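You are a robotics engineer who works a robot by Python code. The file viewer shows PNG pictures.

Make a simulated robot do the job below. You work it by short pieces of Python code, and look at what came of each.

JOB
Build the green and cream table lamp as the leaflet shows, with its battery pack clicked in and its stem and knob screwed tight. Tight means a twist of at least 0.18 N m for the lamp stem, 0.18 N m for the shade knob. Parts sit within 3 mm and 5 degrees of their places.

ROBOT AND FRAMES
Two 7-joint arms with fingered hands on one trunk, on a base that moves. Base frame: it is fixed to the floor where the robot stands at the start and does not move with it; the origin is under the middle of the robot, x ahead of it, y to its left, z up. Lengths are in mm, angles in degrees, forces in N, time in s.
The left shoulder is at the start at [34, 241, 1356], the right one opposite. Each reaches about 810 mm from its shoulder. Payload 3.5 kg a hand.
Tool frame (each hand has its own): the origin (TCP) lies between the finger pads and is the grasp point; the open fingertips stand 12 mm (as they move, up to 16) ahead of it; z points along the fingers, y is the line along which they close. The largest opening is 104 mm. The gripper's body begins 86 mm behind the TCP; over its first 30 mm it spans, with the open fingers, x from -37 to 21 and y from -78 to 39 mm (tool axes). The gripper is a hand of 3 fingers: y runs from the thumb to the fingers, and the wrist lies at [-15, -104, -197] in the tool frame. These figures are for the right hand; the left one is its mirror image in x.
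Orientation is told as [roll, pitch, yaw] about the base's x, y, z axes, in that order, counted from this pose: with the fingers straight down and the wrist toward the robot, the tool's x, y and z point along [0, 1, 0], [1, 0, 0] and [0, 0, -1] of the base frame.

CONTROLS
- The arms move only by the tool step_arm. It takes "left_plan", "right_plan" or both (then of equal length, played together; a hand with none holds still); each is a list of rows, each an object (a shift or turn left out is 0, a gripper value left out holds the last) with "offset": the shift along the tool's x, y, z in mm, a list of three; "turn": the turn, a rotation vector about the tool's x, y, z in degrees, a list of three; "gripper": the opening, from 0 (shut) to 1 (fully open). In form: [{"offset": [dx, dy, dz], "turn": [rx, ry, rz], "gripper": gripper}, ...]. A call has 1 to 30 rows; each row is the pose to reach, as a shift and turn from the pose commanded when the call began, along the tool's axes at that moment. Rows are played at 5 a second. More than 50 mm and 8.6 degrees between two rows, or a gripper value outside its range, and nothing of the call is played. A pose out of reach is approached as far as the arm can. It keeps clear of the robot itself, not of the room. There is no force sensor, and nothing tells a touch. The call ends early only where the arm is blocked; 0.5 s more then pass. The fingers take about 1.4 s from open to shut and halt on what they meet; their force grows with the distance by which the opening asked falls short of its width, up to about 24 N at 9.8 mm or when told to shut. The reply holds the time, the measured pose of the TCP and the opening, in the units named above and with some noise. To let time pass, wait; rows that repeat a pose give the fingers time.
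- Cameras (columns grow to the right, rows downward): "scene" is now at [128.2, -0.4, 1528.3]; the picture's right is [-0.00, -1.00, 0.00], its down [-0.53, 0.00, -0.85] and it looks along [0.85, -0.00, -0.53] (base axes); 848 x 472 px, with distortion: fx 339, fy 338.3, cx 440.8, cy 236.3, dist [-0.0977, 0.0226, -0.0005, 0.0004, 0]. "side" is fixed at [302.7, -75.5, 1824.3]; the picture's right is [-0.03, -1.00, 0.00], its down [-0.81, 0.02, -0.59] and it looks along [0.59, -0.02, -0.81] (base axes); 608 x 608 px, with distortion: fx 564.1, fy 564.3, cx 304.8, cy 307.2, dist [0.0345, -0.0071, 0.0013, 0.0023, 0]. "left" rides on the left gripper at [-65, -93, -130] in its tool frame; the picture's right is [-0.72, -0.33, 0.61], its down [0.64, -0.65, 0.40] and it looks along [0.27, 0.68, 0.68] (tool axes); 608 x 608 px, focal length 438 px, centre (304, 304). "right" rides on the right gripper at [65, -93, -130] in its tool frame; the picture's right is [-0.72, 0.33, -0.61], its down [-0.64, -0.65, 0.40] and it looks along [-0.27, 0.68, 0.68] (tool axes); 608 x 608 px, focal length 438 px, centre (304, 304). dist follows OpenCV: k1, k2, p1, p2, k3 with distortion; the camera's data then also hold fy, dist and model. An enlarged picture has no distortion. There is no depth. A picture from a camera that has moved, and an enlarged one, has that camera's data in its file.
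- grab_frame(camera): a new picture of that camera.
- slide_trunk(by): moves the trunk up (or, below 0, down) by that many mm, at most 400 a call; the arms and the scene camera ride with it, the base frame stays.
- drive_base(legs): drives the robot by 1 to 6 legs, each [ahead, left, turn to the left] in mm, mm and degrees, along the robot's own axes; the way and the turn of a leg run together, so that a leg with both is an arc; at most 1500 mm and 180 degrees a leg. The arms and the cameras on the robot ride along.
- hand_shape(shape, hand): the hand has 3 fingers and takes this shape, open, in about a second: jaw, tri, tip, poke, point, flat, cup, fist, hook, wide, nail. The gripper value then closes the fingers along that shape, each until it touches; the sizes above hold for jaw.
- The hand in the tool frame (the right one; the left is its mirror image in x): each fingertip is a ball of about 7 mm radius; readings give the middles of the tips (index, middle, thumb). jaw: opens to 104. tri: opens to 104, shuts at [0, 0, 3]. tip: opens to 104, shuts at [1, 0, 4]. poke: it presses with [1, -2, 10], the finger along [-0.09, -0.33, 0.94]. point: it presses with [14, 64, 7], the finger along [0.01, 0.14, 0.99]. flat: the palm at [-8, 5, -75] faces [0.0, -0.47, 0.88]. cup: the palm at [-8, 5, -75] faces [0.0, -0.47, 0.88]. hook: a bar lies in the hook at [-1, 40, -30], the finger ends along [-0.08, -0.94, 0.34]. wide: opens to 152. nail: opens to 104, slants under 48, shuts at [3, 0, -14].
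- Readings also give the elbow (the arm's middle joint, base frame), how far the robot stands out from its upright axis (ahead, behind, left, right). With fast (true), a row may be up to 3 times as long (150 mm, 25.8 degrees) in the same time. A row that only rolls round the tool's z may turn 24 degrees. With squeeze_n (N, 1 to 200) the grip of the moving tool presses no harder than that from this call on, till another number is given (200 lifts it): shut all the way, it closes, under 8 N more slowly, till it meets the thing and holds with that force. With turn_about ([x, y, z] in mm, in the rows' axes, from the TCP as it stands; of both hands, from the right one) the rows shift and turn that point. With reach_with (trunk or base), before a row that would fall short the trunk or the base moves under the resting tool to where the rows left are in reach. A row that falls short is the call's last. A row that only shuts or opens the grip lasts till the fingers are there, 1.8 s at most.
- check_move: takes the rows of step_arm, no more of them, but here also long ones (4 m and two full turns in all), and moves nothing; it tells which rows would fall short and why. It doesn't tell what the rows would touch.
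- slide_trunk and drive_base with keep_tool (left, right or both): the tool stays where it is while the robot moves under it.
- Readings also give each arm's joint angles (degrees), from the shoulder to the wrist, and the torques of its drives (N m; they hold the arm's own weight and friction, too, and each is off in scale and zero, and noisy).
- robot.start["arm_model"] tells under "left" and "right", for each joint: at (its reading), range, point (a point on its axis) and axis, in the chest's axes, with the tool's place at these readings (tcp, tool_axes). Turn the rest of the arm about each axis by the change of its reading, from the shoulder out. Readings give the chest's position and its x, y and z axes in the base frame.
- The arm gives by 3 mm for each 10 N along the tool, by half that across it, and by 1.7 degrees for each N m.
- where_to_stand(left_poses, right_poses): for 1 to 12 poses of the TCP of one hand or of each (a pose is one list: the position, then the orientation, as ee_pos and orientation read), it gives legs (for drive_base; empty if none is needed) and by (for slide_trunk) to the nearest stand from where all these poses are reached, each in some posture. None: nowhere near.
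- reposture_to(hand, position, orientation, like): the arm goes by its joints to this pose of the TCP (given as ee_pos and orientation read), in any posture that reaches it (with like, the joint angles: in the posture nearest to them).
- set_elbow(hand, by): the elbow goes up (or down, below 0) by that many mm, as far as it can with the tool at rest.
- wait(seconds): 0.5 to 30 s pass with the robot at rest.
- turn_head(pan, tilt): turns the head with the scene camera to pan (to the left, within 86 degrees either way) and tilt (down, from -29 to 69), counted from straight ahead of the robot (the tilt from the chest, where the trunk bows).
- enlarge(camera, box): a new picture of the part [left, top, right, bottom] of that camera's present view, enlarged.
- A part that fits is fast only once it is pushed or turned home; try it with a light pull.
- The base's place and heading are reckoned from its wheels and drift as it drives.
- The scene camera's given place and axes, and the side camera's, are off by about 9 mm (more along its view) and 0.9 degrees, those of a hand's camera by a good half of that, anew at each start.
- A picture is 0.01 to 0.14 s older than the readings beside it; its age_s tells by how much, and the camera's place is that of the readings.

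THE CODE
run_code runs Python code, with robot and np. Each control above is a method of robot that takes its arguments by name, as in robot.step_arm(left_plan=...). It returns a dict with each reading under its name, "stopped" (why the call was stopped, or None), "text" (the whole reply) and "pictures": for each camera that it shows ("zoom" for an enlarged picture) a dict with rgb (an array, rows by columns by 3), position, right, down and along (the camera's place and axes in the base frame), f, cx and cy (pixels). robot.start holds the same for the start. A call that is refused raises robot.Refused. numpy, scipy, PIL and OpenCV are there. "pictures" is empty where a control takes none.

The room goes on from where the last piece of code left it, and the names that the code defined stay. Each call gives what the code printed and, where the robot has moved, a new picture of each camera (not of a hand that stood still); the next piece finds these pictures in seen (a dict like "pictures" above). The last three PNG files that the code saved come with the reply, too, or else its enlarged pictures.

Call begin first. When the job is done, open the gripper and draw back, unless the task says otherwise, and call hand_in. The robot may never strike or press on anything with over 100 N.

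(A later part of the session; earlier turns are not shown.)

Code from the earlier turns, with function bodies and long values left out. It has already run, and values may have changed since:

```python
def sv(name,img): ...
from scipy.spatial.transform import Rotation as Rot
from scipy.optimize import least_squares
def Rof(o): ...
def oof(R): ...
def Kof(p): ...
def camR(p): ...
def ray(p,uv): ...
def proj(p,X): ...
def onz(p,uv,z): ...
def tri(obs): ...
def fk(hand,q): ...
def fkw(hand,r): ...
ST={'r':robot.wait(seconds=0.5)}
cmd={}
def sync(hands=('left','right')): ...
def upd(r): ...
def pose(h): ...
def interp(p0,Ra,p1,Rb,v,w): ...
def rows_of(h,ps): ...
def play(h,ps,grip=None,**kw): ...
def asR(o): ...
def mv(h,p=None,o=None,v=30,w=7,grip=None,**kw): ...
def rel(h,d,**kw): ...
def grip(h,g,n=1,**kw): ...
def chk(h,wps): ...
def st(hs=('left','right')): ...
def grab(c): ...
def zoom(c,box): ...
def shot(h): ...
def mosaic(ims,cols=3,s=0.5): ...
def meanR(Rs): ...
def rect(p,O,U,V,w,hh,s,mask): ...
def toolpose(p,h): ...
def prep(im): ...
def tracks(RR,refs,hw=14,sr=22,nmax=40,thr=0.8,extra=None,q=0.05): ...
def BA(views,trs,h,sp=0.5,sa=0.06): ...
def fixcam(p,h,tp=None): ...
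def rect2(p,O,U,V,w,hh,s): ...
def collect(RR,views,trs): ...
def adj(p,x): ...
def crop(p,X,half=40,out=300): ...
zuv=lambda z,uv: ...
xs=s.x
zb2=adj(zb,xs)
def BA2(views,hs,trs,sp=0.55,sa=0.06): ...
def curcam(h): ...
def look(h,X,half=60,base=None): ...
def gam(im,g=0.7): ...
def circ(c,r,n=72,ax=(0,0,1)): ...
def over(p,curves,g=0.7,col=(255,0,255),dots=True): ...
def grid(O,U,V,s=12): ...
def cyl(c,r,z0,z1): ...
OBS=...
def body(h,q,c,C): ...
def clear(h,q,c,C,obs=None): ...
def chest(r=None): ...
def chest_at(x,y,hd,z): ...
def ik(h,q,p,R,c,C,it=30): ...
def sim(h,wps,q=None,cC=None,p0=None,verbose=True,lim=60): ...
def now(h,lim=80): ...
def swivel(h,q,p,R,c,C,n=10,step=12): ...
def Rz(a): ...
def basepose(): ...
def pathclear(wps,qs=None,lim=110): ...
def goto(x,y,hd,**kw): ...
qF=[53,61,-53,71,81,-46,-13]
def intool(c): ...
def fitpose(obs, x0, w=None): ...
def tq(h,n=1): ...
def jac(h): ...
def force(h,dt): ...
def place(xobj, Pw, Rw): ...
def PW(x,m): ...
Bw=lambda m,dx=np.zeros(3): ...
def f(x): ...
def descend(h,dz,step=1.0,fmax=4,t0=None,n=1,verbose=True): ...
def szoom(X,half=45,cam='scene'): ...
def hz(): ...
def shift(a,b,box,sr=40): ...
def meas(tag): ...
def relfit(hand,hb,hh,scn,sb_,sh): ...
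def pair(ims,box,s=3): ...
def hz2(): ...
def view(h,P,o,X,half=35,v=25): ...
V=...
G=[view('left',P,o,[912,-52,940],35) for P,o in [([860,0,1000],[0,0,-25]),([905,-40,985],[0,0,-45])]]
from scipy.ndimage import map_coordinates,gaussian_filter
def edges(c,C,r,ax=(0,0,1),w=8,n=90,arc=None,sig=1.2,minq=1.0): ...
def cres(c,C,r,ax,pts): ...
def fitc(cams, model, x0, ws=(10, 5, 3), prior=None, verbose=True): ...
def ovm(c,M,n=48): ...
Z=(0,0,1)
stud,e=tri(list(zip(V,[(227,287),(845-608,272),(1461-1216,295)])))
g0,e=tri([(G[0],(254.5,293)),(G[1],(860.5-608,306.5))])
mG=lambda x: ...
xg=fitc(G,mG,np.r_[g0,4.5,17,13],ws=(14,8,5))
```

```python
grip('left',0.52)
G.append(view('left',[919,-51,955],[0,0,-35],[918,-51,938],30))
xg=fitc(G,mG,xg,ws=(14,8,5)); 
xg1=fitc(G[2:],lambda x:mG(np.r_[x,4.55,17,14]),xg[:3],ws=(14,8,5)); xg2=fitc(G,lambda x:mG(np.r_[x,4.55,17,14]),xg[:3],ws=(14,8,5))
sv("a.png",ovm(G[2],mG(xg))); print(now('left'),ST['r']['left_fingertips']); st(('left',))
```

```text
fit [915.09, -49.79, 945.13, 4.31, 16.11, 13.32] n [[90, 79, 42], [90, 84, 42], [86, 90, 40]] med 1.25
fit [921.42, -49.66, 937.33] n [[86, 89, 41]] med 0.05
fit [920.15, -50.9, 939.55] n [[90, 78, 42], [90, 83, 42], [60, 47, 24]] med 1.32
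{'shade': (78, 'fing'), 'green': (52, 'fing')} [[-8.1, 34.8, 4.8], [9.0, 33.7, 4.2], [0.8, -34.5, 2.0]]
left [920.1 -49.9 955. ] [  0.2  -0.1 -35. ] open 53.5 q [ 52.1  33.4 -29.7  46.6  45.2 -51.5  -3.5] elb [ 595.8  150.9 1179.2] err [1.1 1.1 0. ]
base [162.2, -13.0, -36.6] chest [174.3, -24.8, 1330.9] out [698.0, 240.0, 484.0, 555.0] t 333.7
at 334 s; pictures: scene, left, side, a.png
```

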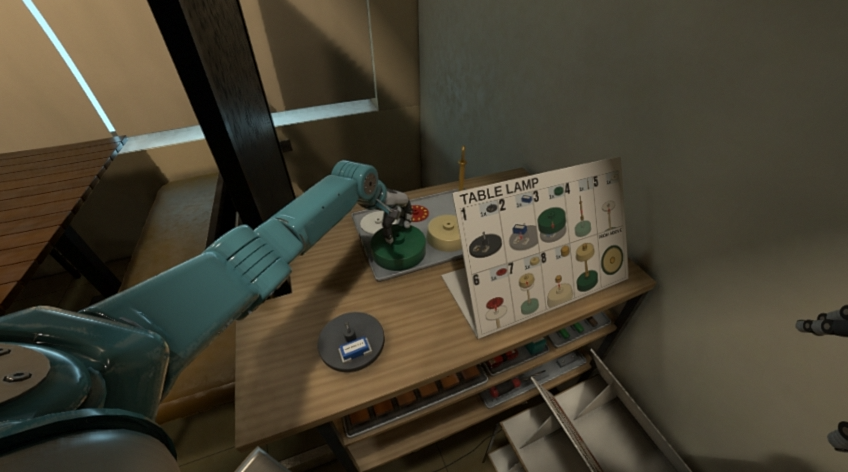

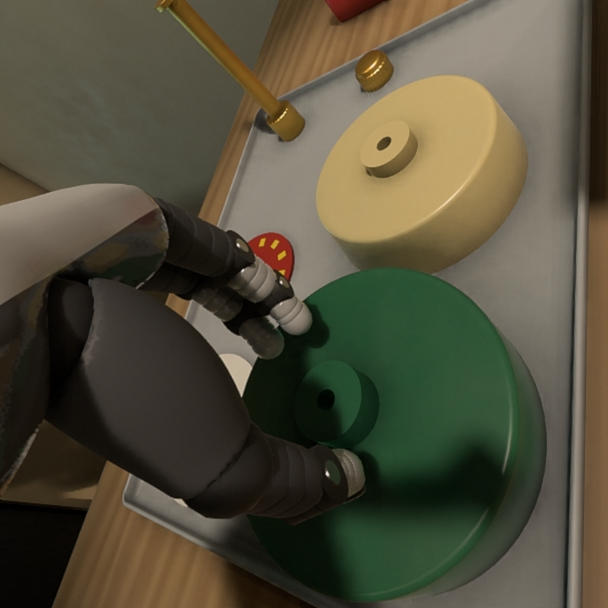

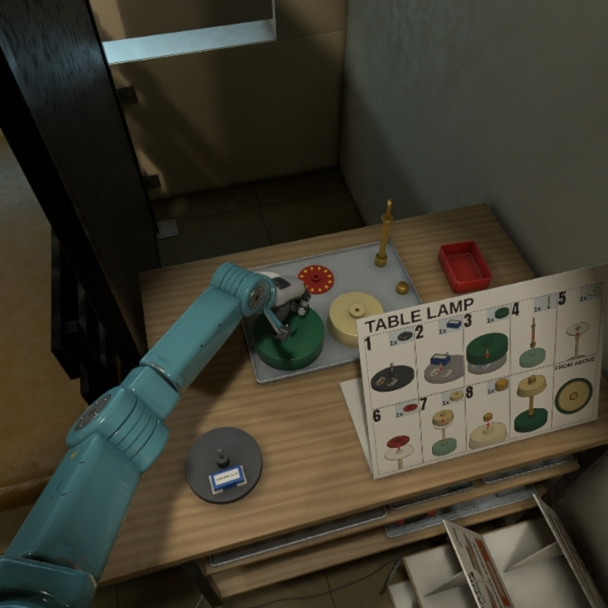

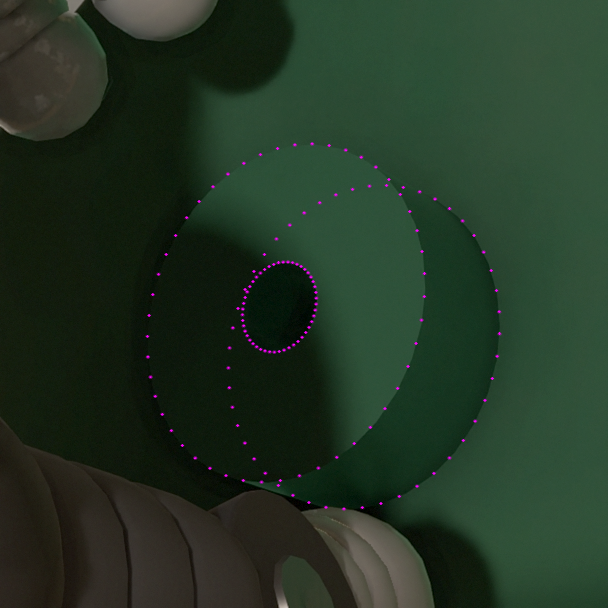

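```python
mv('left',[918,-51,947],None,v=4); t0,Fz=descend('left',16,step=1.5,fmax=2.5,n=2)
```

```text
1.5 cmd z 945.5 at [918.5 -52.  946.3] F [ 0.1 -0.3 -0.3]
3.0 cmd z 944.0 at [918.3 -52.2 944.8] F [-0.9  0.5  0.9]
4.5 cmd z 942.5 at [918.8 -53.9 943.2] F [0.1 0.1 0.2]
6.0 cmd z 941.0 at [918.3 -52.6 940.9] F [ 0.1 -0.4  0. ]
7.5 cmd z 939.5 at [918.5 -52.8 939.6] F [-0.1 -0.2 -0.1]
9.0 cmd z 938.0 at [917.9 -51.8 938.1] F [-0.4  0.1  0.5]
10.5 cmd z 936.5 at [917.1 -52.6 937.4] F [-0.2  0.3  0.4]
12.0 cmd z 935.0 at [917.5 -53.3 935.8] F [ 0.2 -0.2  0.1]
13.5 cmd z 933.5 at [918.8 -51.4 934.7] F [ 0.1 -0.1 -2. ]
15.0 cmd z 932.0 at [919.5 -51.8 934.7] F [-0.4 -0.6 -3.9]
at 347 s; pictures: scene, left, side
```

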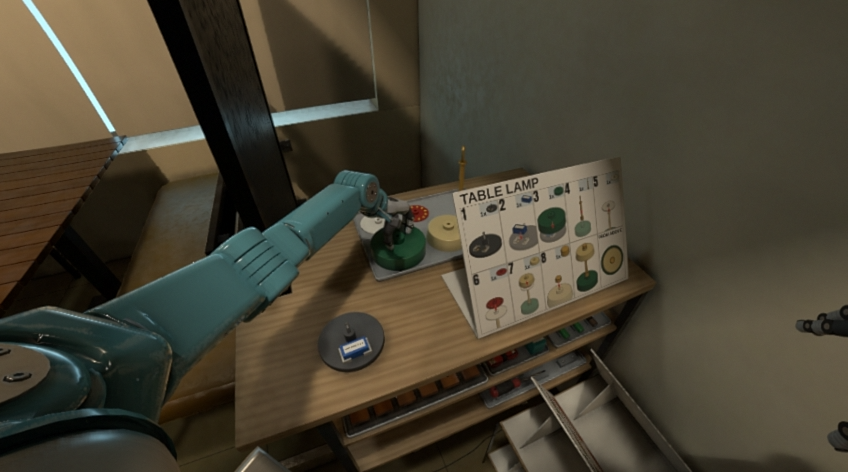

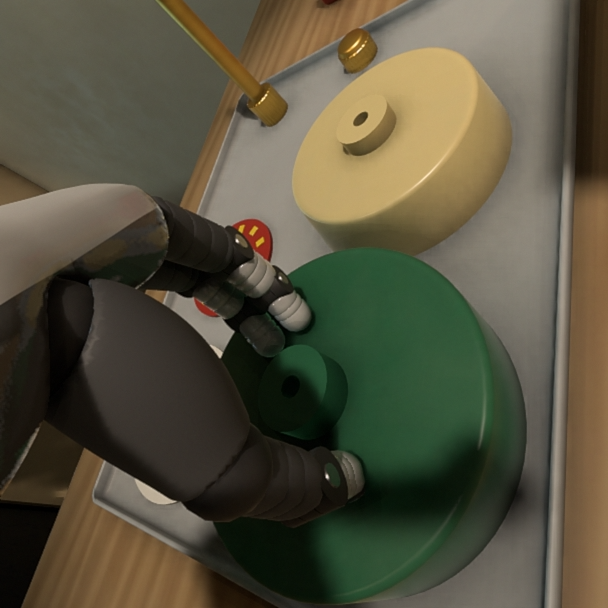

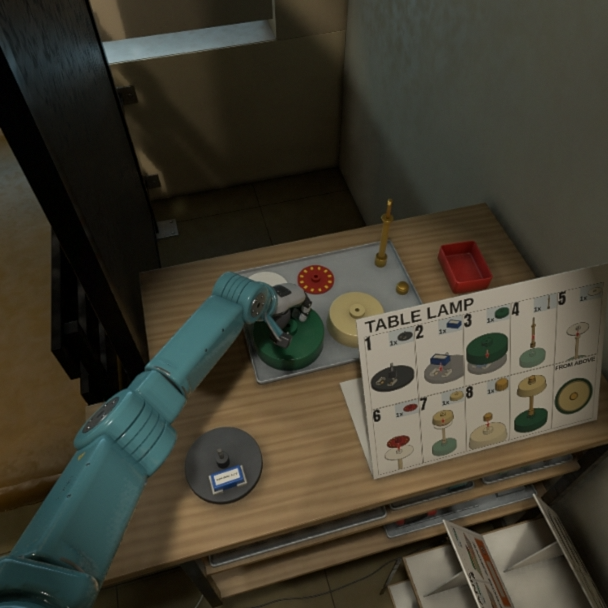

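```python
mv('left',[920.5,-48.8,935.6],None,v=4); t0=tq('left',4)
grip('left',0.0,squeeze_n=18); print(ST['r']['left_opening'],ST['r']['left_fingertips'])
rel('left',[0,0,12],v=4); print('weight',force('left',tq('left',4)-t0)); rel('left',[0,0,48],v=12); st(('left',))
def held(h,X,half): 
    p,R=cmd[h]; return intool(look(h,p+R@np.array(X,float),half))
def axof(a): return Rot.from_rotvec(np.radians([a[0],a[1],0])).as_matrix()@np.array([0,0,-1.])
gt=held('left',[0,0,0],28)
mGt=lambda x:[(x[:3],4.55,axof(x[3:]),None),(x[:3],17,axof(x[3:]),None),(x[:3]-14*axof(x[3:]),17,axof(x[3:]),'near')]
xgt=fitc([gt],mGt,[0,-1,-2.5,0,0],ws=(25,14,6,3))
sv("a.png",ovm(gt,mGt(xgt)))
```

```text
26.3 [[-8.5, 19.3, 3.4], [9.6, 16.6, 3.5], [0.0, -23.5, 3.2]]
weight [ 0.1 -0.   1.4]
left [921.7 -49.  996.3] [  0.1   0.2 -34.9] open 22.7 q [ 53.5  36.  -28.7  52.9  44.9 -58.2  -1. ] elb [ 604.5  164.2 1190.8] err [ 1.2 -0.2  0.7]
base [162.2, -13.0, -36.6] chest [175.5, -25.2, 1330.3] out [687.0, 240.0, 493.0, 555.0] t 355.1
fit [-1.43, -1.73, -1.98, 0.09, 0.72] n [[90, 68, 31]] med 0.19
at 355 s; pictures: scene, left, side, a.png
```

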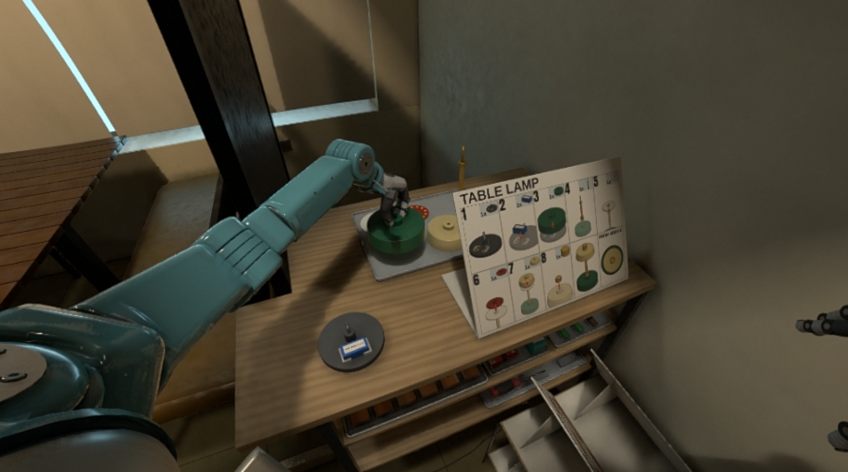

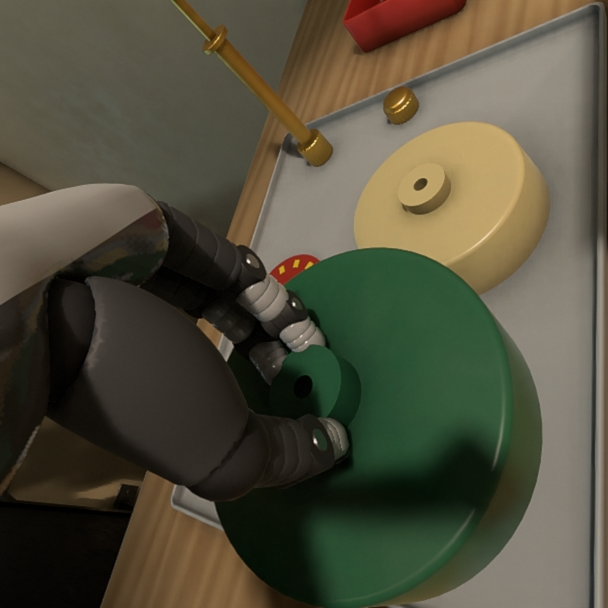

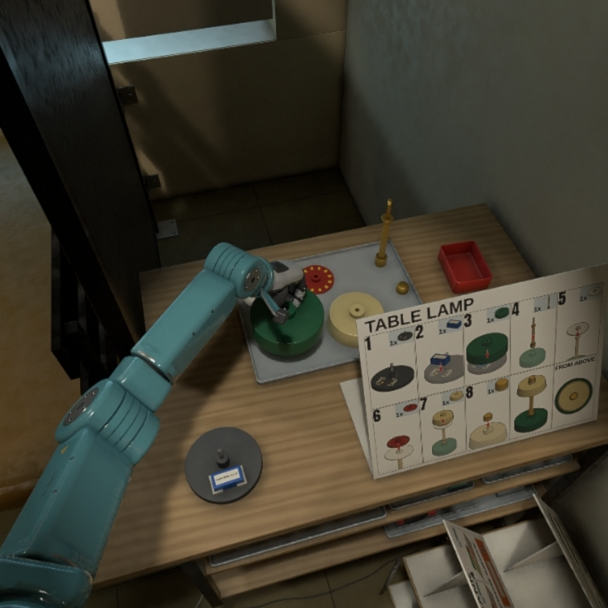

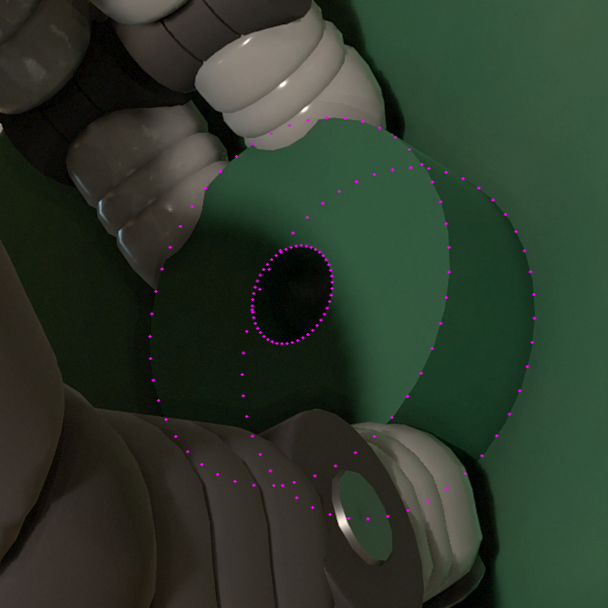

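```python
rel('left',[0,0,22],v=12); mv('left',[770,20,1018],[0,0,-35],v=22); mv('left',[671,64,1018],None,v=20); robot.wait(seconds=0.5)
gt=held('left',[0,0,0],28); xgt=fitc([gt],mGt,xgt,ws=(14,6,3)); st(('left',))
def objpose(x):
    ax=axof(x[3:5]); return np.r_[x[:3],x[3],x[4],0]
def tool_for(x,Pw,yaw): return place(objpose(x),Pw,Rof([0,0,yaw]))
def est(h):
    c=curcam(h); return c['tool']
def servo(h,x,Pw,yaw,n=2,v=6,tol=0.4):
    P,R=tool_for(x,Pw,yaw); mv(h,P+OFF[h],R,v=v)
    for i in range(n):
        t,Rt=est(h); e=np.array(Pw)-(t+Rt@x[:3]); print('servo err',e,oof(Rt@Rot.from_rotvec(np.radians([x[3],x[4],0])).as_matrix()))
        if np.abs(e[:2]).max()<tol: break
        e[2]=0; OFF[h]=OFF[h]+0.7*e; mv(h,P+OFF[h],R,v=v)
OFF={'left':np.zeros(3),'right':np.zeros(3)}
stud=np.array([671.3,63.7,947.3])
servo('left',xgt,[stud[0],stud[1],972],-35,n=3)
s1=szoom([671,64,920],70); sv("a.png",gam(s1['rgb'])); s2=szoom([671,64,920],60,'side'); sv("b.png",gam(s2['rgb']))
```

```text
fit [-1.28, -1.67, -1.78, 0.4, 0.18] n [[90, 68, 34]] med 0.19
left [ 670.    61.4 1017.7] [  0.1   0.  -35.1] open 22.6 q [-27.5  77.2  10.3 133.3  39.1 -57.2  51.9] elb [ 506.3  398.4 1261.3] err [-1.  -2.6 -0.3]
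base [162.2, -13.0, -36.6] chest [175.4, -26.2, 1328.7] out [505.0, 240.0, 609.0, 555.0] t 359.6
servo err [-1.2  2.5 -1.1] [  0.1  -0.1 -34.9]
servo err [-0.  -0.  -0.9] [  0.1  -0.1 -34.9]
at 363 s; pictures: scene, left, side, a.png, b.png
```

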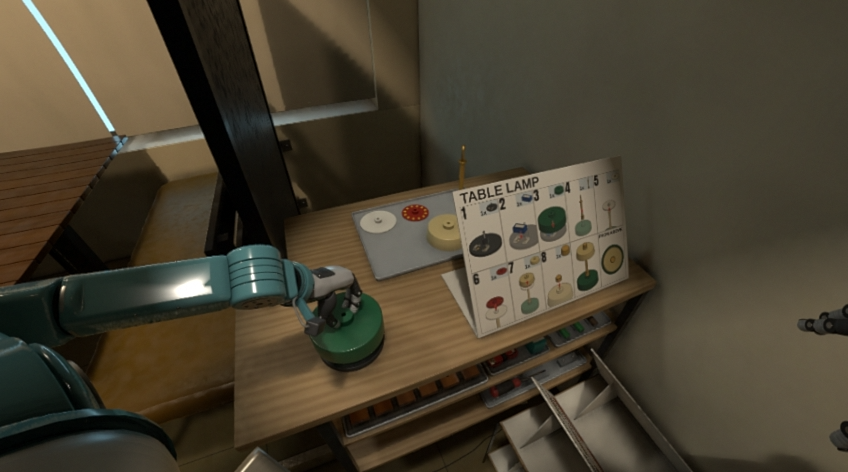

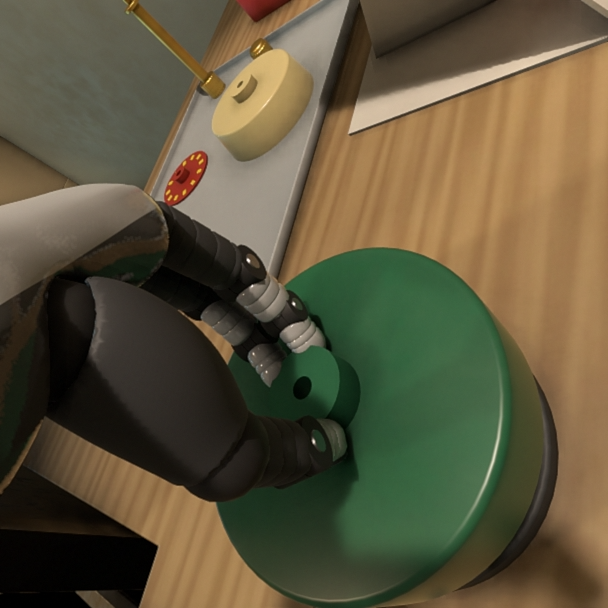

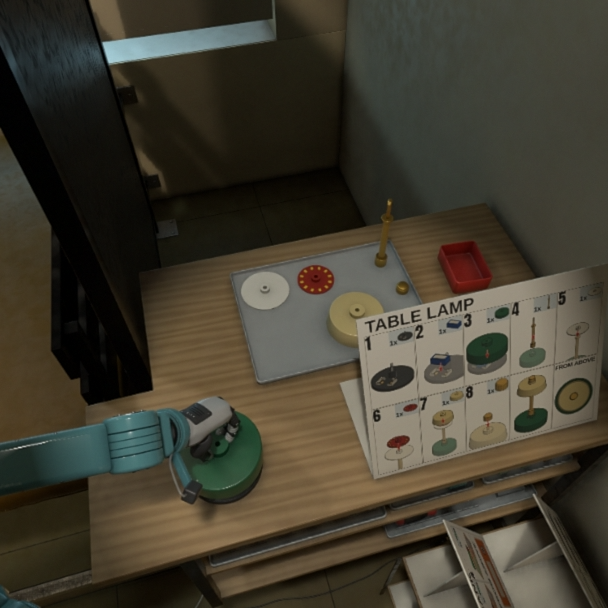

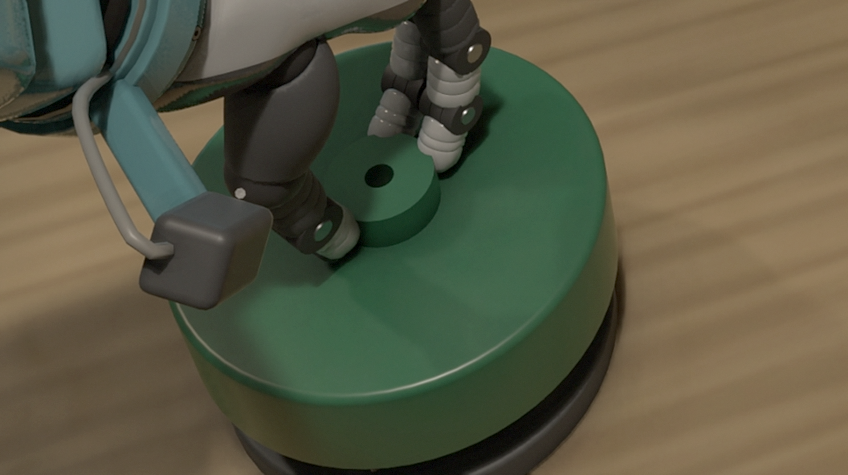

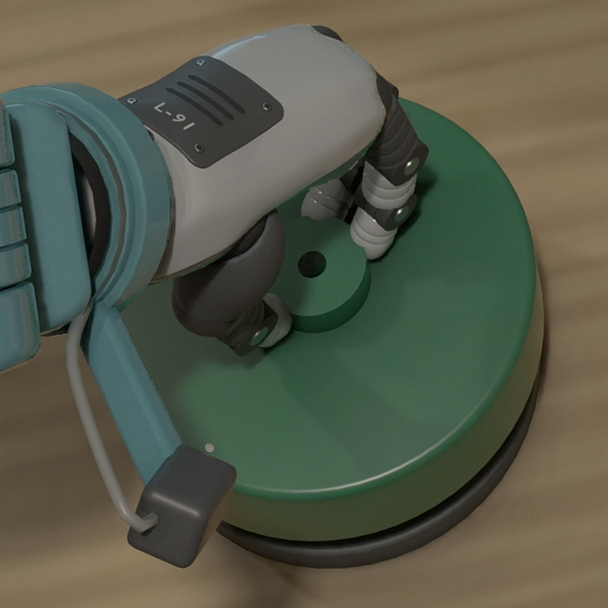

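```python
print(onz(adj(s2,xs),(312,264),972.9),onz(zb2,(279,217),947.3))
t0,Fz=descend('left',16,step=2,fmax=3,n=2)
sv("a.png",gam(szoom([671,64,950],51,'side')['rgb']))
```

```text
[670.5  59.7 972.9] [669.8  59.2 947.3]
2 cmd z 968.2 at [673.4  62.8 969. ] F [ 0.7 -0.7 -0.8]
4 cmd z 966.2 at [673.3  63.3 965.8] F [ 0.2 -0.3  0.1]
6 cmd z 964.2 at [673.9  63.7 965.3] F [ 0.2 -0.1  0.1]
8 cmd z 962.2 at [674.3  62.7 962.6] F [ 1.  -1.1 -0.7]
10 cmd z 960.2 at [673.9  62.4 960.7] F [ 2.3 -1.8 -0.4]
12 cmd z 958.2 at [673.8  63.2 958.5] F [ 0.8 -0.9 -0.5]
14 cmd z 956.2 at [673.7  63.8 956.6] F [ 0.7 -0.9 -0.8]
16 cmd z 954.2 at [674.   64.  954.3] F [ 0.2 -0.4 -0. ]
at 372 s; pictures: scene, left, side, a.png
```

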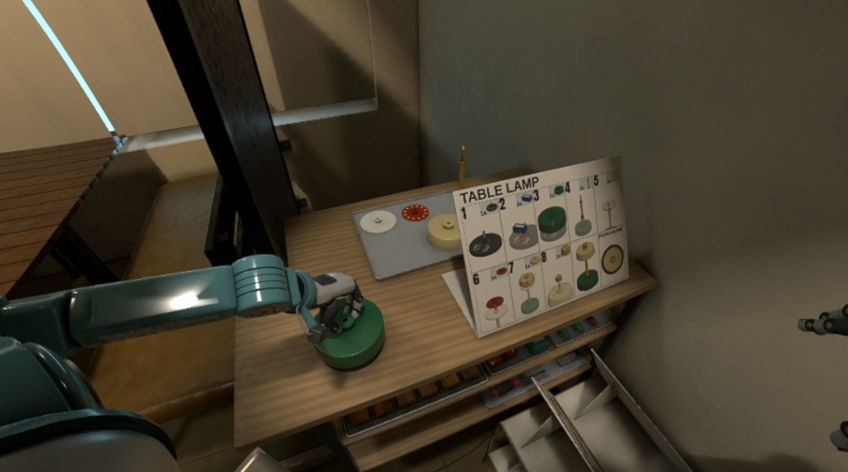

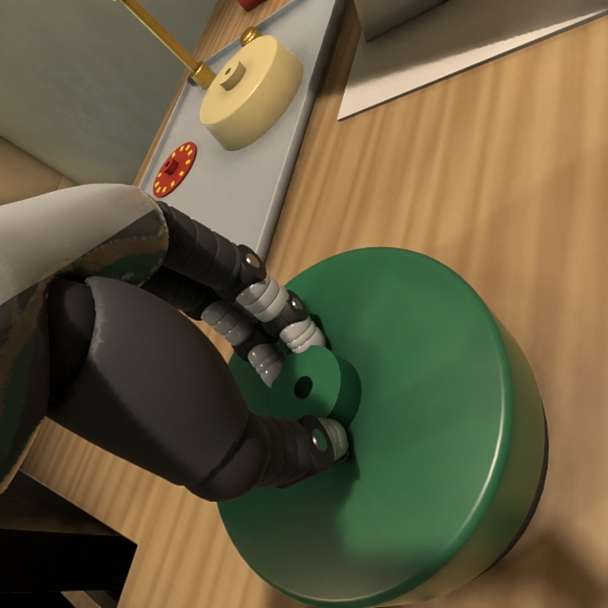

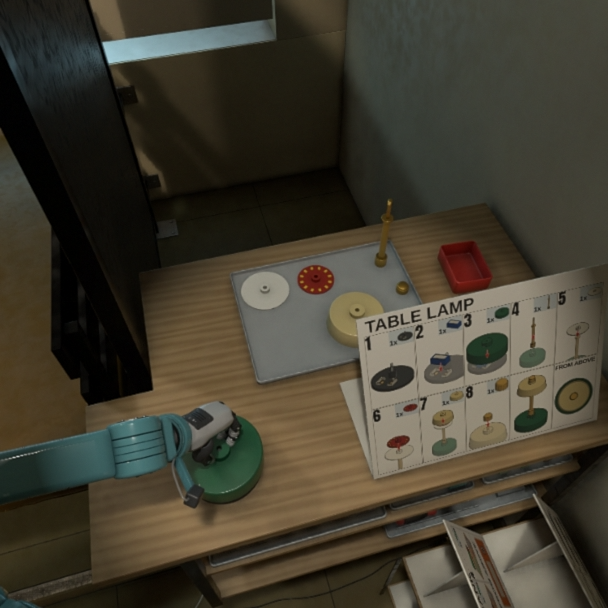

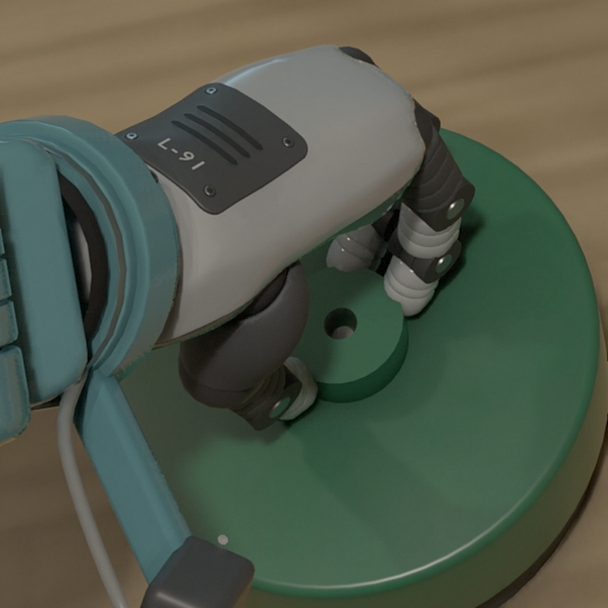

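```python
rel('left',[-0.4,0,0]); t0,Fz=descend('left',26,step=2,fmax=6,n=2,t0=t0)
sv("a.png",gam(szoom([671,64,920],60)['rgb'])); sv("b.png",gam(look('left',cmd['left'][0],28)['rgb']))
```

```text
2 cmd z 952.2 at [673.7  62.8 952.8] F [ 0.4 -0.8 -0.7]
4 cmd z 950.2 at [673.6  63.5 950.8] F [-0.3 -0.2  0.7]
6 cmd z 948.2 at [673.2  63.2 948.8] F [ 0.5 -0.4 -0.4]
8 cmd z 946.2 at [672.9  63.6 946.4] F [ 0.3 -0.2  0.1]
10 cmd z 944.2 at [673.4  62.9 944.5] F [-0.3 -0.2  0.3]
12 cmd z 942.2 at [673.9  63.1 942.3] F [ 0.4 -0.8 -0.7]
14 cmd z 940.2 at [673.4  63.5 940.7] F [ 0.4 -0.8 -0.8]
16 cmd z 938.2 at [672.8  63.6 939.4] F [-0.7 -0.1  0.8]
18 cmd z 936.2 at [672.8  63.4 936.7] F [-0.5 -0.1  0.7]
20 cmd z 934.2 at [673.3  63.4 936.2] F [-0.4 -0.6 -2.6]
22 cmd z 932.2 at [673.7  63.8 935.6] F [-2.5 -0.7 -5.6]
24 cmd z 930.2 at [672.7  64.1 935. ] F [ -0.6  -2.9 -12.2]
at 385 s; pictures: scene, left, side, a.png, b.png
```

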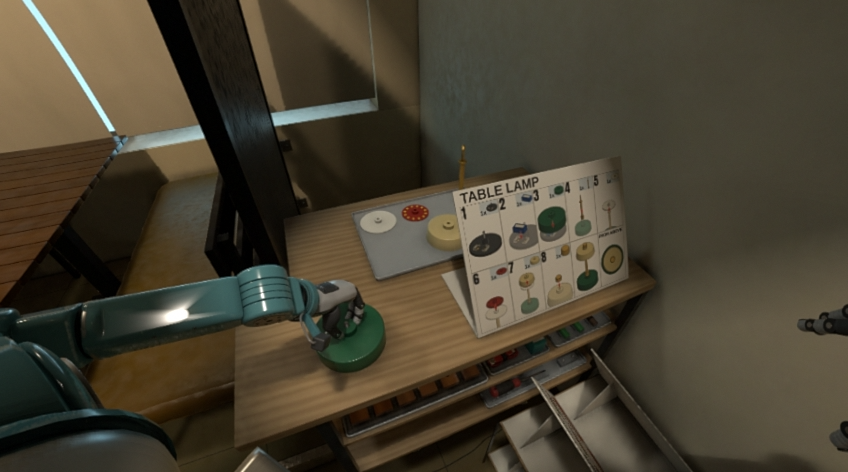

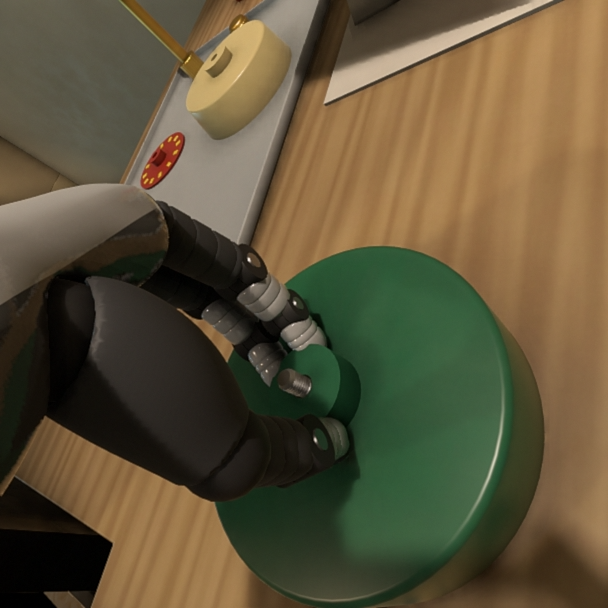

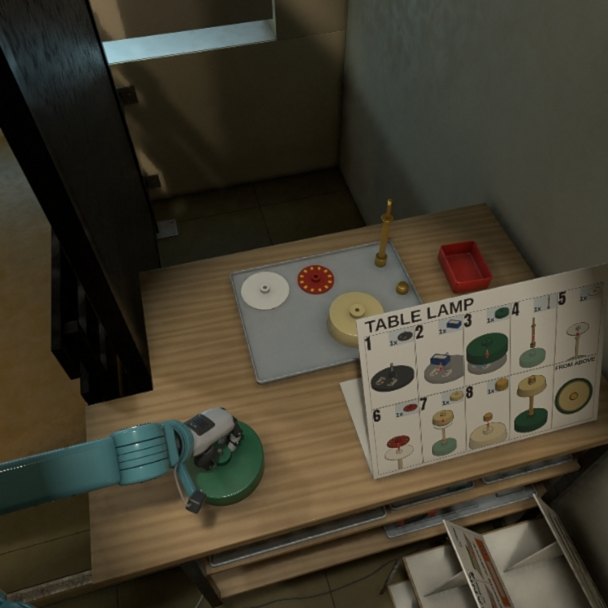

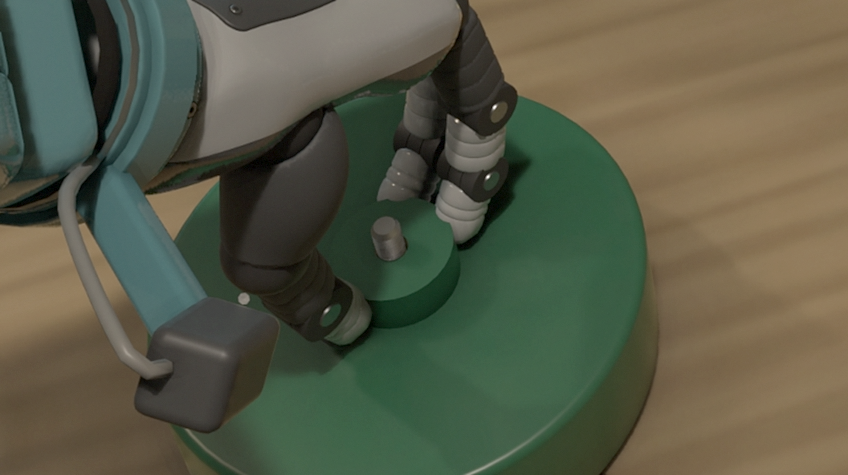

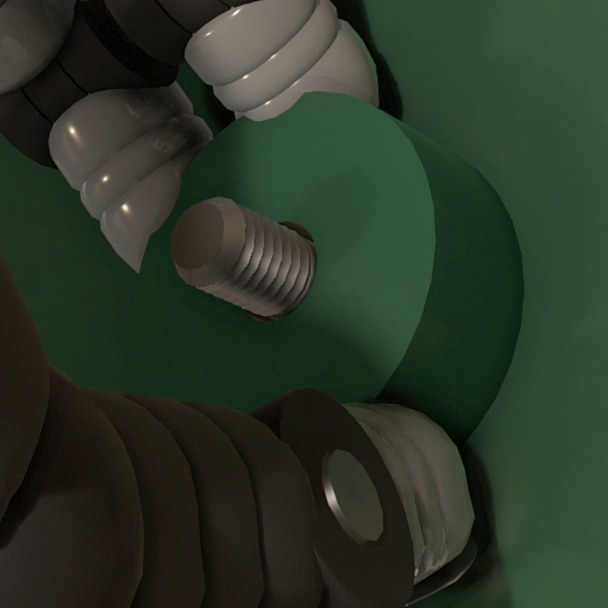

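```python
rel('left',[0,0,5],v=3); grip('left',0.52); rel('left',[0,0,75],v=15)
sv("a.png",gam(szoom([671,64,910],55)['rgb']))
del OBS['green']
ob2={k:OBS[k] for k in('leaf','post')}
for n,P,ys in [('white',[1046,-2,897],(-15,-35)),('red',[1075,-110,897],(-25,-45)),('shade',[962,-187,930],(-50,-65))]:
    best=[]
    for (x,y) in [(160,-15),(200,-30),(240,-30),(280,-20)]:
      for hd in (-45,-55,-65):
        for yw in ys:
            c,C=chest_at(x,y,hd,1300)
            qs=swivel('left',qF,np.array(P,float),Rof([0,0,yw]),c,C,n=2,step=25)
            if not qs or qs[0][3]<35: continue
            cl=[min(v[0] for v in clear('left',q,c,C,ob2).values()) for q in qs]
            best.append((int(np.min(cl)),x,y,hd,yw,round(qs[0][3]),[(round((C@fk('left',q)[2][3]+c)[2]),k) for q,k in zip(qs,cl)][::2]))
    for b in sorted(best,reverse=True)[:4]: print(n,b)
```

```text
white (56, 200, -30, -55, -15, 41, [(1223, 60), (1195, 56), (1159, 65)])
white (56, 200, -30, -65, -35, 35, [(1231, 65), (1218, 59), (1196, 56)])
white (54, 200, -30, -65, -15, 50, [(1252, 62), (1239, 58), (1213, 54)])
white (23, 240, -30, -45, -15, 51, [(1223, 23), (1181, 25), (1135, 44)])
red (71, 240, -30, -65, -25, 48, [(1235, 80), (1209, 71), (1168, 77)])
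red (54, 280, -20, -45, -25, 37, [(1209, 57), (1175, 58), (1144, 82)])
red (30, 280, -20, -55, -45, 46, [(1218, 34), (1184, 31), (1143, 51)])
red (24, 280, -20, -55, -25, 56, [(1228, 31), (1186, 24), (1135, 45)])
shade (86, 200, -30, -55, -65, 46, [(1226, 90), (1190, 90), (1151, 86)])
shade (83, 200, -30, -65, -65, 58, [(1248, 86), (1220, 83), (1172, 91)])
shade (72, 200, -30, -55, -50, 57, [(1237, 72), (1193, 72), (1141, 72)])
shade (72, 200, -30, -65, -50, 68, [(1257, 72), (1231, 72), (1182, 72)])
at 389 s; pictures: scene, left, side, a.png
```

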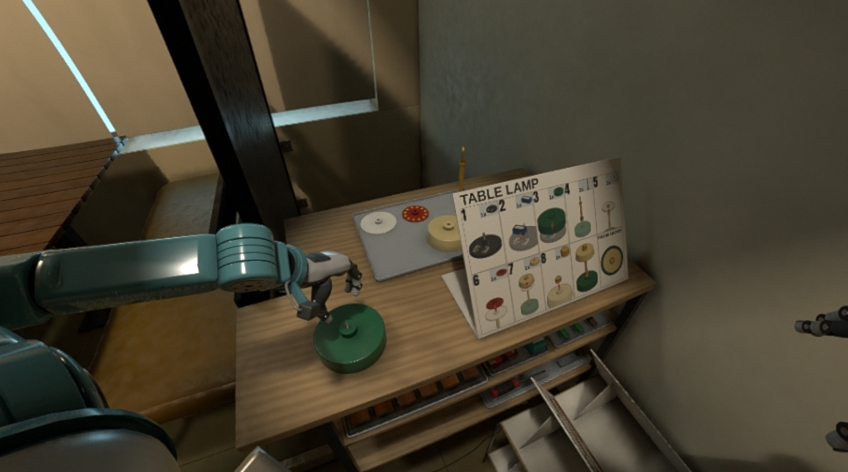

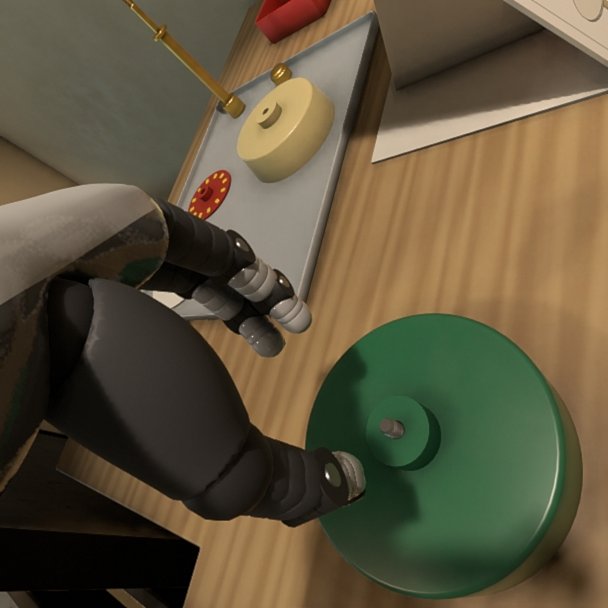

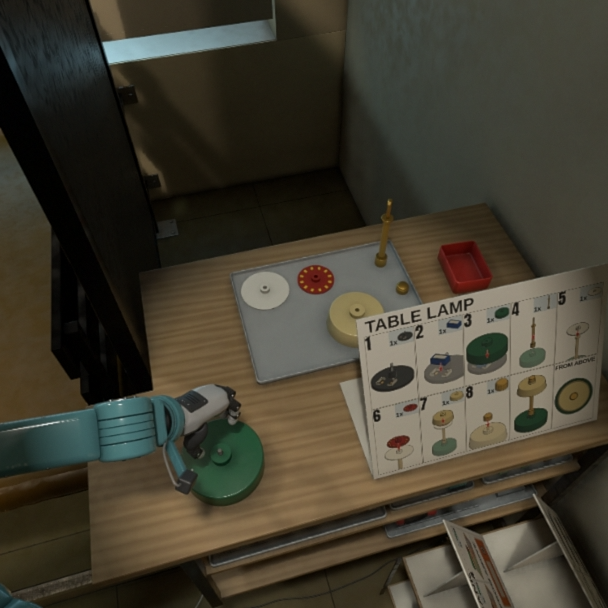

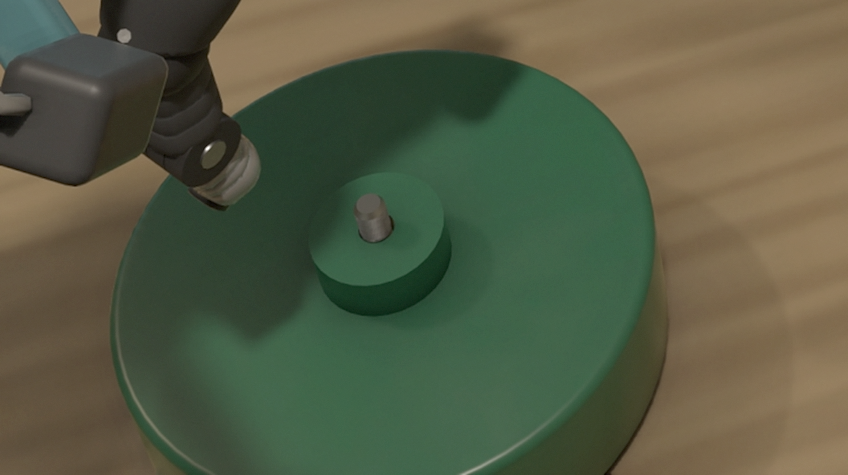

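```python
def smv(h,P,o=None,lim=35,keys=('leaf','post','wall','stem','lamp'),v=25,w=7,chunk=4):
    p0,Ra=cmd[h]; R=Ra if o is None else asR(o); ps=interp(p0,Ra,np.array(P,float),R,v,w)
    ob={k:OBS[k] for k in keys if k in OBS}
    for i in range(0,len(ps),chunk):
        c,C=chest(); q=np.array(ST['r'][h+'_joint angles'],float)
        for p,R in ps[i:i+chunk]:
            q,e=ik(h,q,p,R,c,C); cl=clear(h,q,c,C,ob); k=min(cl,key=lambda k:cl[k][0])
            if cl[k][0]<lim: raise RuntimeError(f"too close {k} {cl[k]} at {p}")
        play(h,ps[i:i+chunk])
        if ST['fail']: raise RuntimeError("move fell short")
    return now(h)
def sview(h,P,o,X,half=35,**kw):
    c=smv(h,P,o,**kw); robot.wait(seconds=0.5); print(c); return look(h,X,half)
smv('left',[780,10,1030],[0,0,-35]); smv('left',[890,-50,1020],[0,0,-45])
goto(200,-30,-55,keep_tool='left'); st(); print(now('left',100))
upd(robot.turn_head(pan=40,tilt=42))
```

```text
left [ 891.5  -58.4 1020. ] [  0.1  -0.3 -45.6] open 54.5 q [-13.2 102.7 -19.4  96.7  75.5 -18.8  33.8] elb [ 686.9  206.9 1379.1] err [0. 0. 0.]
right [ 231.3 -534.2 1163.2] [  0.2 -17.9 -46.6] open 103.6 q [ 23.5  53.2 -10.9 141.3  38.6 -83.   38.7] elb [-121.  -409.1 1170. ] err [0. 0. 0.]
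base [199.5, -32.3, -55.5] chest [208.9, -47.4, 1331.3] out [505.0, 240.0, 615.0, 555.0] t 399.4
{'leaf': (94, 'cam'), 'post': (46, 'fore')}
at 401 s; pictures: scene, right, left, side
```

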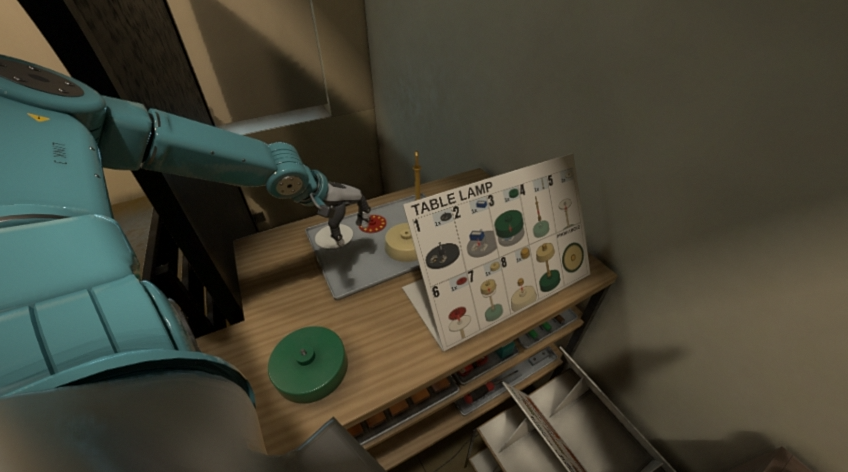

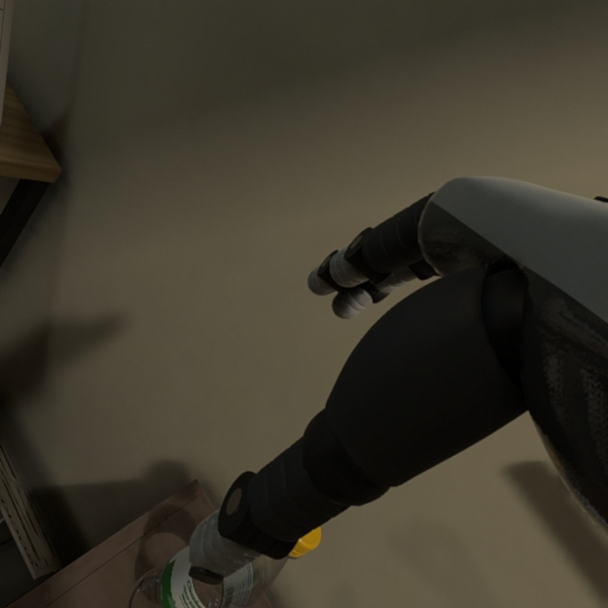

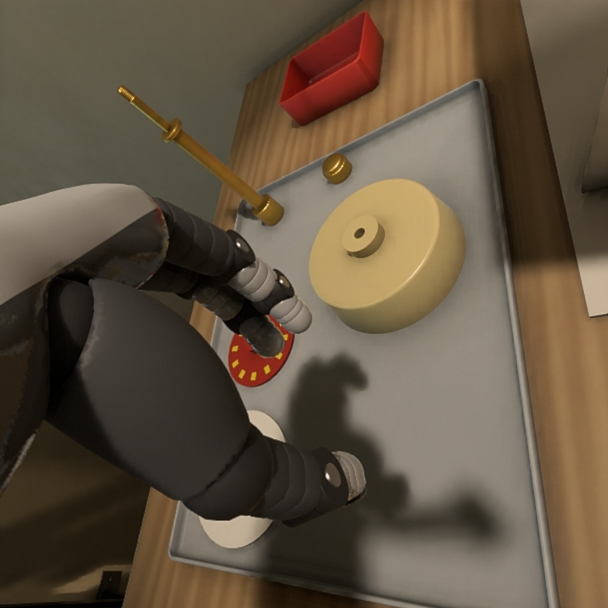

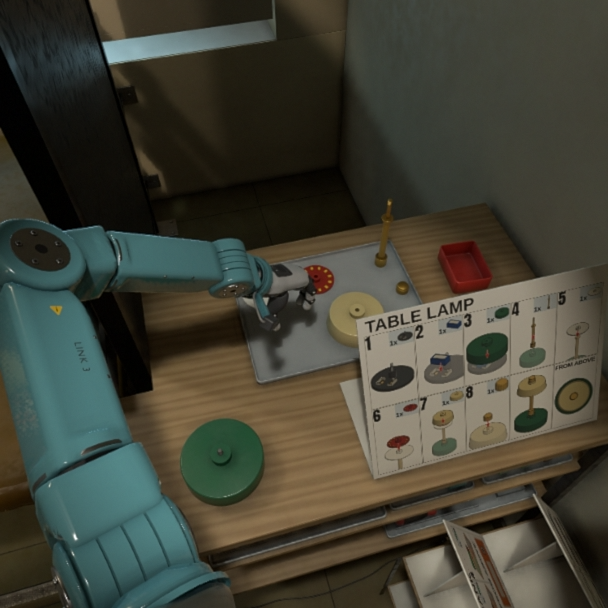

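```python
H=[look('left',[962,-187,930],35)]
H.append(sview('left',[945,-150,985],[0,0,-60],[962,-187,930],35))
Dw=[look('left',[1075,-110,890],50)]
H.append(sview('left',[965,-180,960],[0,0,-45],[962,-187,930],35))
sv("a.png",np.hstack([gam(v['rgb'],0.9) for v in H])); st(('left',))
```

```text
!! ['left hand out of reach, approached as far as the arm can: row 1 (row 1: joint 1 at its end (1 is at the shoulder); short by 17.0 mm and 2.0 degrees)'] 17.734993656610115
Traceback (most recent call last):
  File "code70", line 3, in <module>
    H.append(sview('left',[945,-150,985],[0,0,-60],[962,-187,930],35))
             ~~~~~^^^^^^^^^^^^^^^^^^^^^^^^^^^^^^^^^^^^^^^^^^^^^^^^^^^
  File "code69", line 14, in sview
    c=smv(h,P,o,**kw); robot.wait(seconds=0.5); print(c); return look(h,X,half)
  File "code69", line 11, in smv
    if ST['fail']: raise RuntimeError("move fell short")
                   ^^^^^^^^^^^^^^^^^^^^^^^^^^^^^^^^^^^^^
RuntimeError: move fell short
at 403 s; pictures: scene, left, side, 775_zoom.png
```

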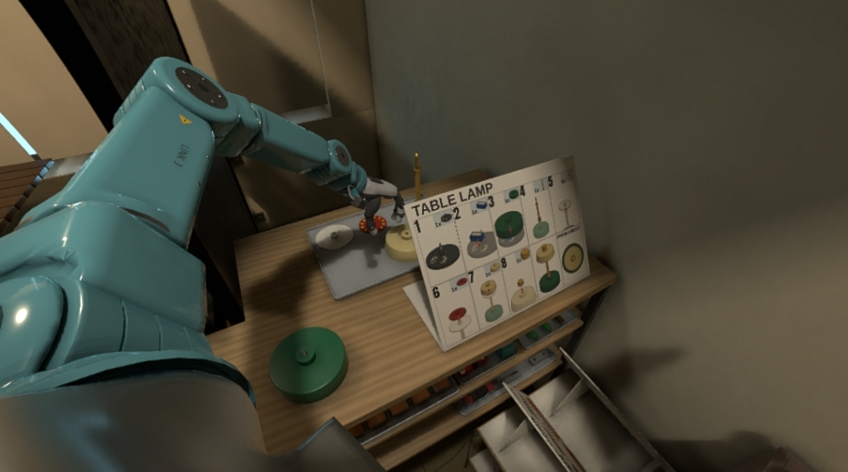

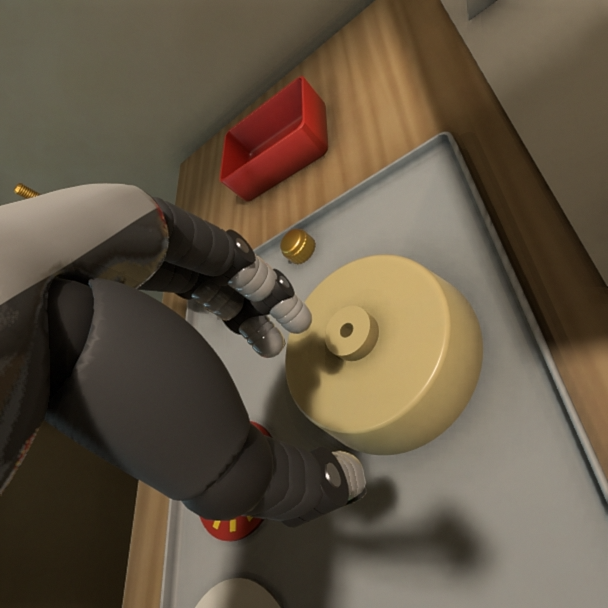

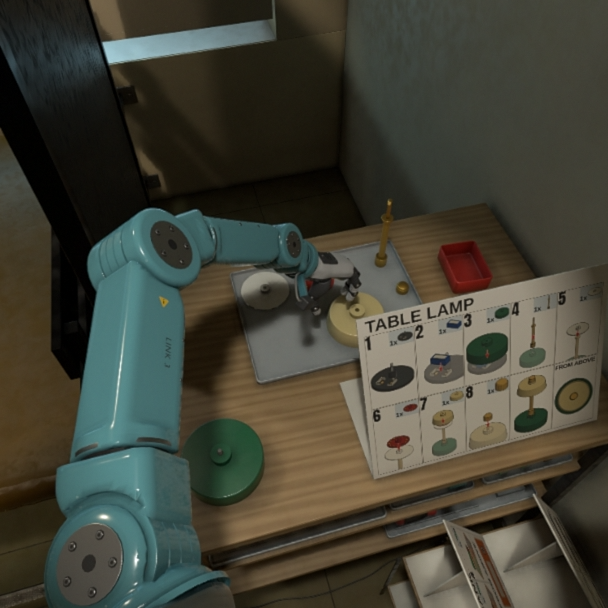

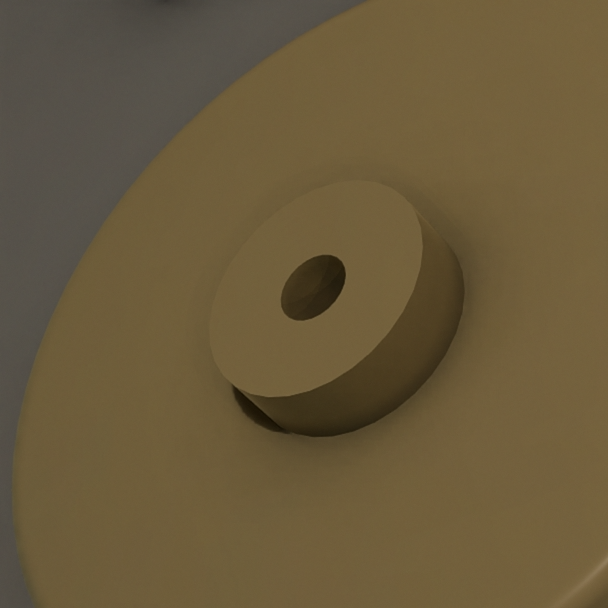

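```python
st(); print(now('left',130))
c,C=chest(); p,R=pose('left')
for q in swivel('left',ST['r']['left_joint angles'],p,R,c,C,n=12,step=20): print(np.round(q),C@fk('left',q)[2][3]+c,{n:v for n,v in clear('left',q,c,C).items() if v[0]<100})
pathclear([(60,-30,-55.5)])
```

```text
left [ 936.5 -136.2  992.2] [ -0.1   0.1 -58.1] open 54.5 q [-67.6 118.4  21.4  68.6 159.6 -15.6 -45.7] elb [ 716.6   96.1 1360.2] err [0. 0. 0.]
right [ 231.4 -533.9 1163.4] [  0.2 -17.9 -46.6] open 103.6 q [ 22.9  53.2 -11.  141.2  38.2 -82.5  38.6] elb [-123.  -410.1 1168.1] err [0.1 0.3 0.2]
base [199.5, -32.4, -55.5] chest [208.3, -46.6, 1334.4] out [572.0, 240.0, 622.0, 555.0] t 402.6
{'leaf': (61, 'cam'), 'post': (76, 'up'), 'shade': (102, 'fing')}
[-66. 119.  18.  69. 164. -15. -49.] [ 718.7   91.8 1364.3] {'leaf': (60, 'cam'), 'post': (78, 'up')}
[ 60.  -30.  -55.5] {'l:leaf': (21, 'palm'), 'l:post': (76, 'up'), 'l:shade': (102, 'fing')} L tcp [ 798.1 -134.1  991.5]
at 403 s; pictures: none, as the robot has not moved
```

```python
pathclear([(50,40,-55.5)])
upd(robot.slide_trunk(by=60)); sync(); goto(50,40,basepose()[2]); st(('left',)); print(now('left',130))
```

```text
[ 50.   40.  -55.5] {'l:leaf': (59, 'cam'), 'l:post': (76, 'up'), 'l:shade': (101, 'fing')} L tcp [788.1 -64.1 991.5]
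left [ 784.8  -63.9 1057.9] [ -0.1  -0.8 -58.1] open 54.5 q [-66.6 119.5  18.7  68.7 165.  -15.4 -49.4] elb [ 564.2  166.9 1424.8] err [0. 0. 0.]
base [47.6, 43.4, -55.7] chest [52.9, 33.1, 1392.1] out [571.0, 240.0, 623.0, 555.0] t 405.9
{'leaf': (38, 'fing'), 'post': (125, 'fore')}
at 406 s; pictures: scene, right, left, side
```

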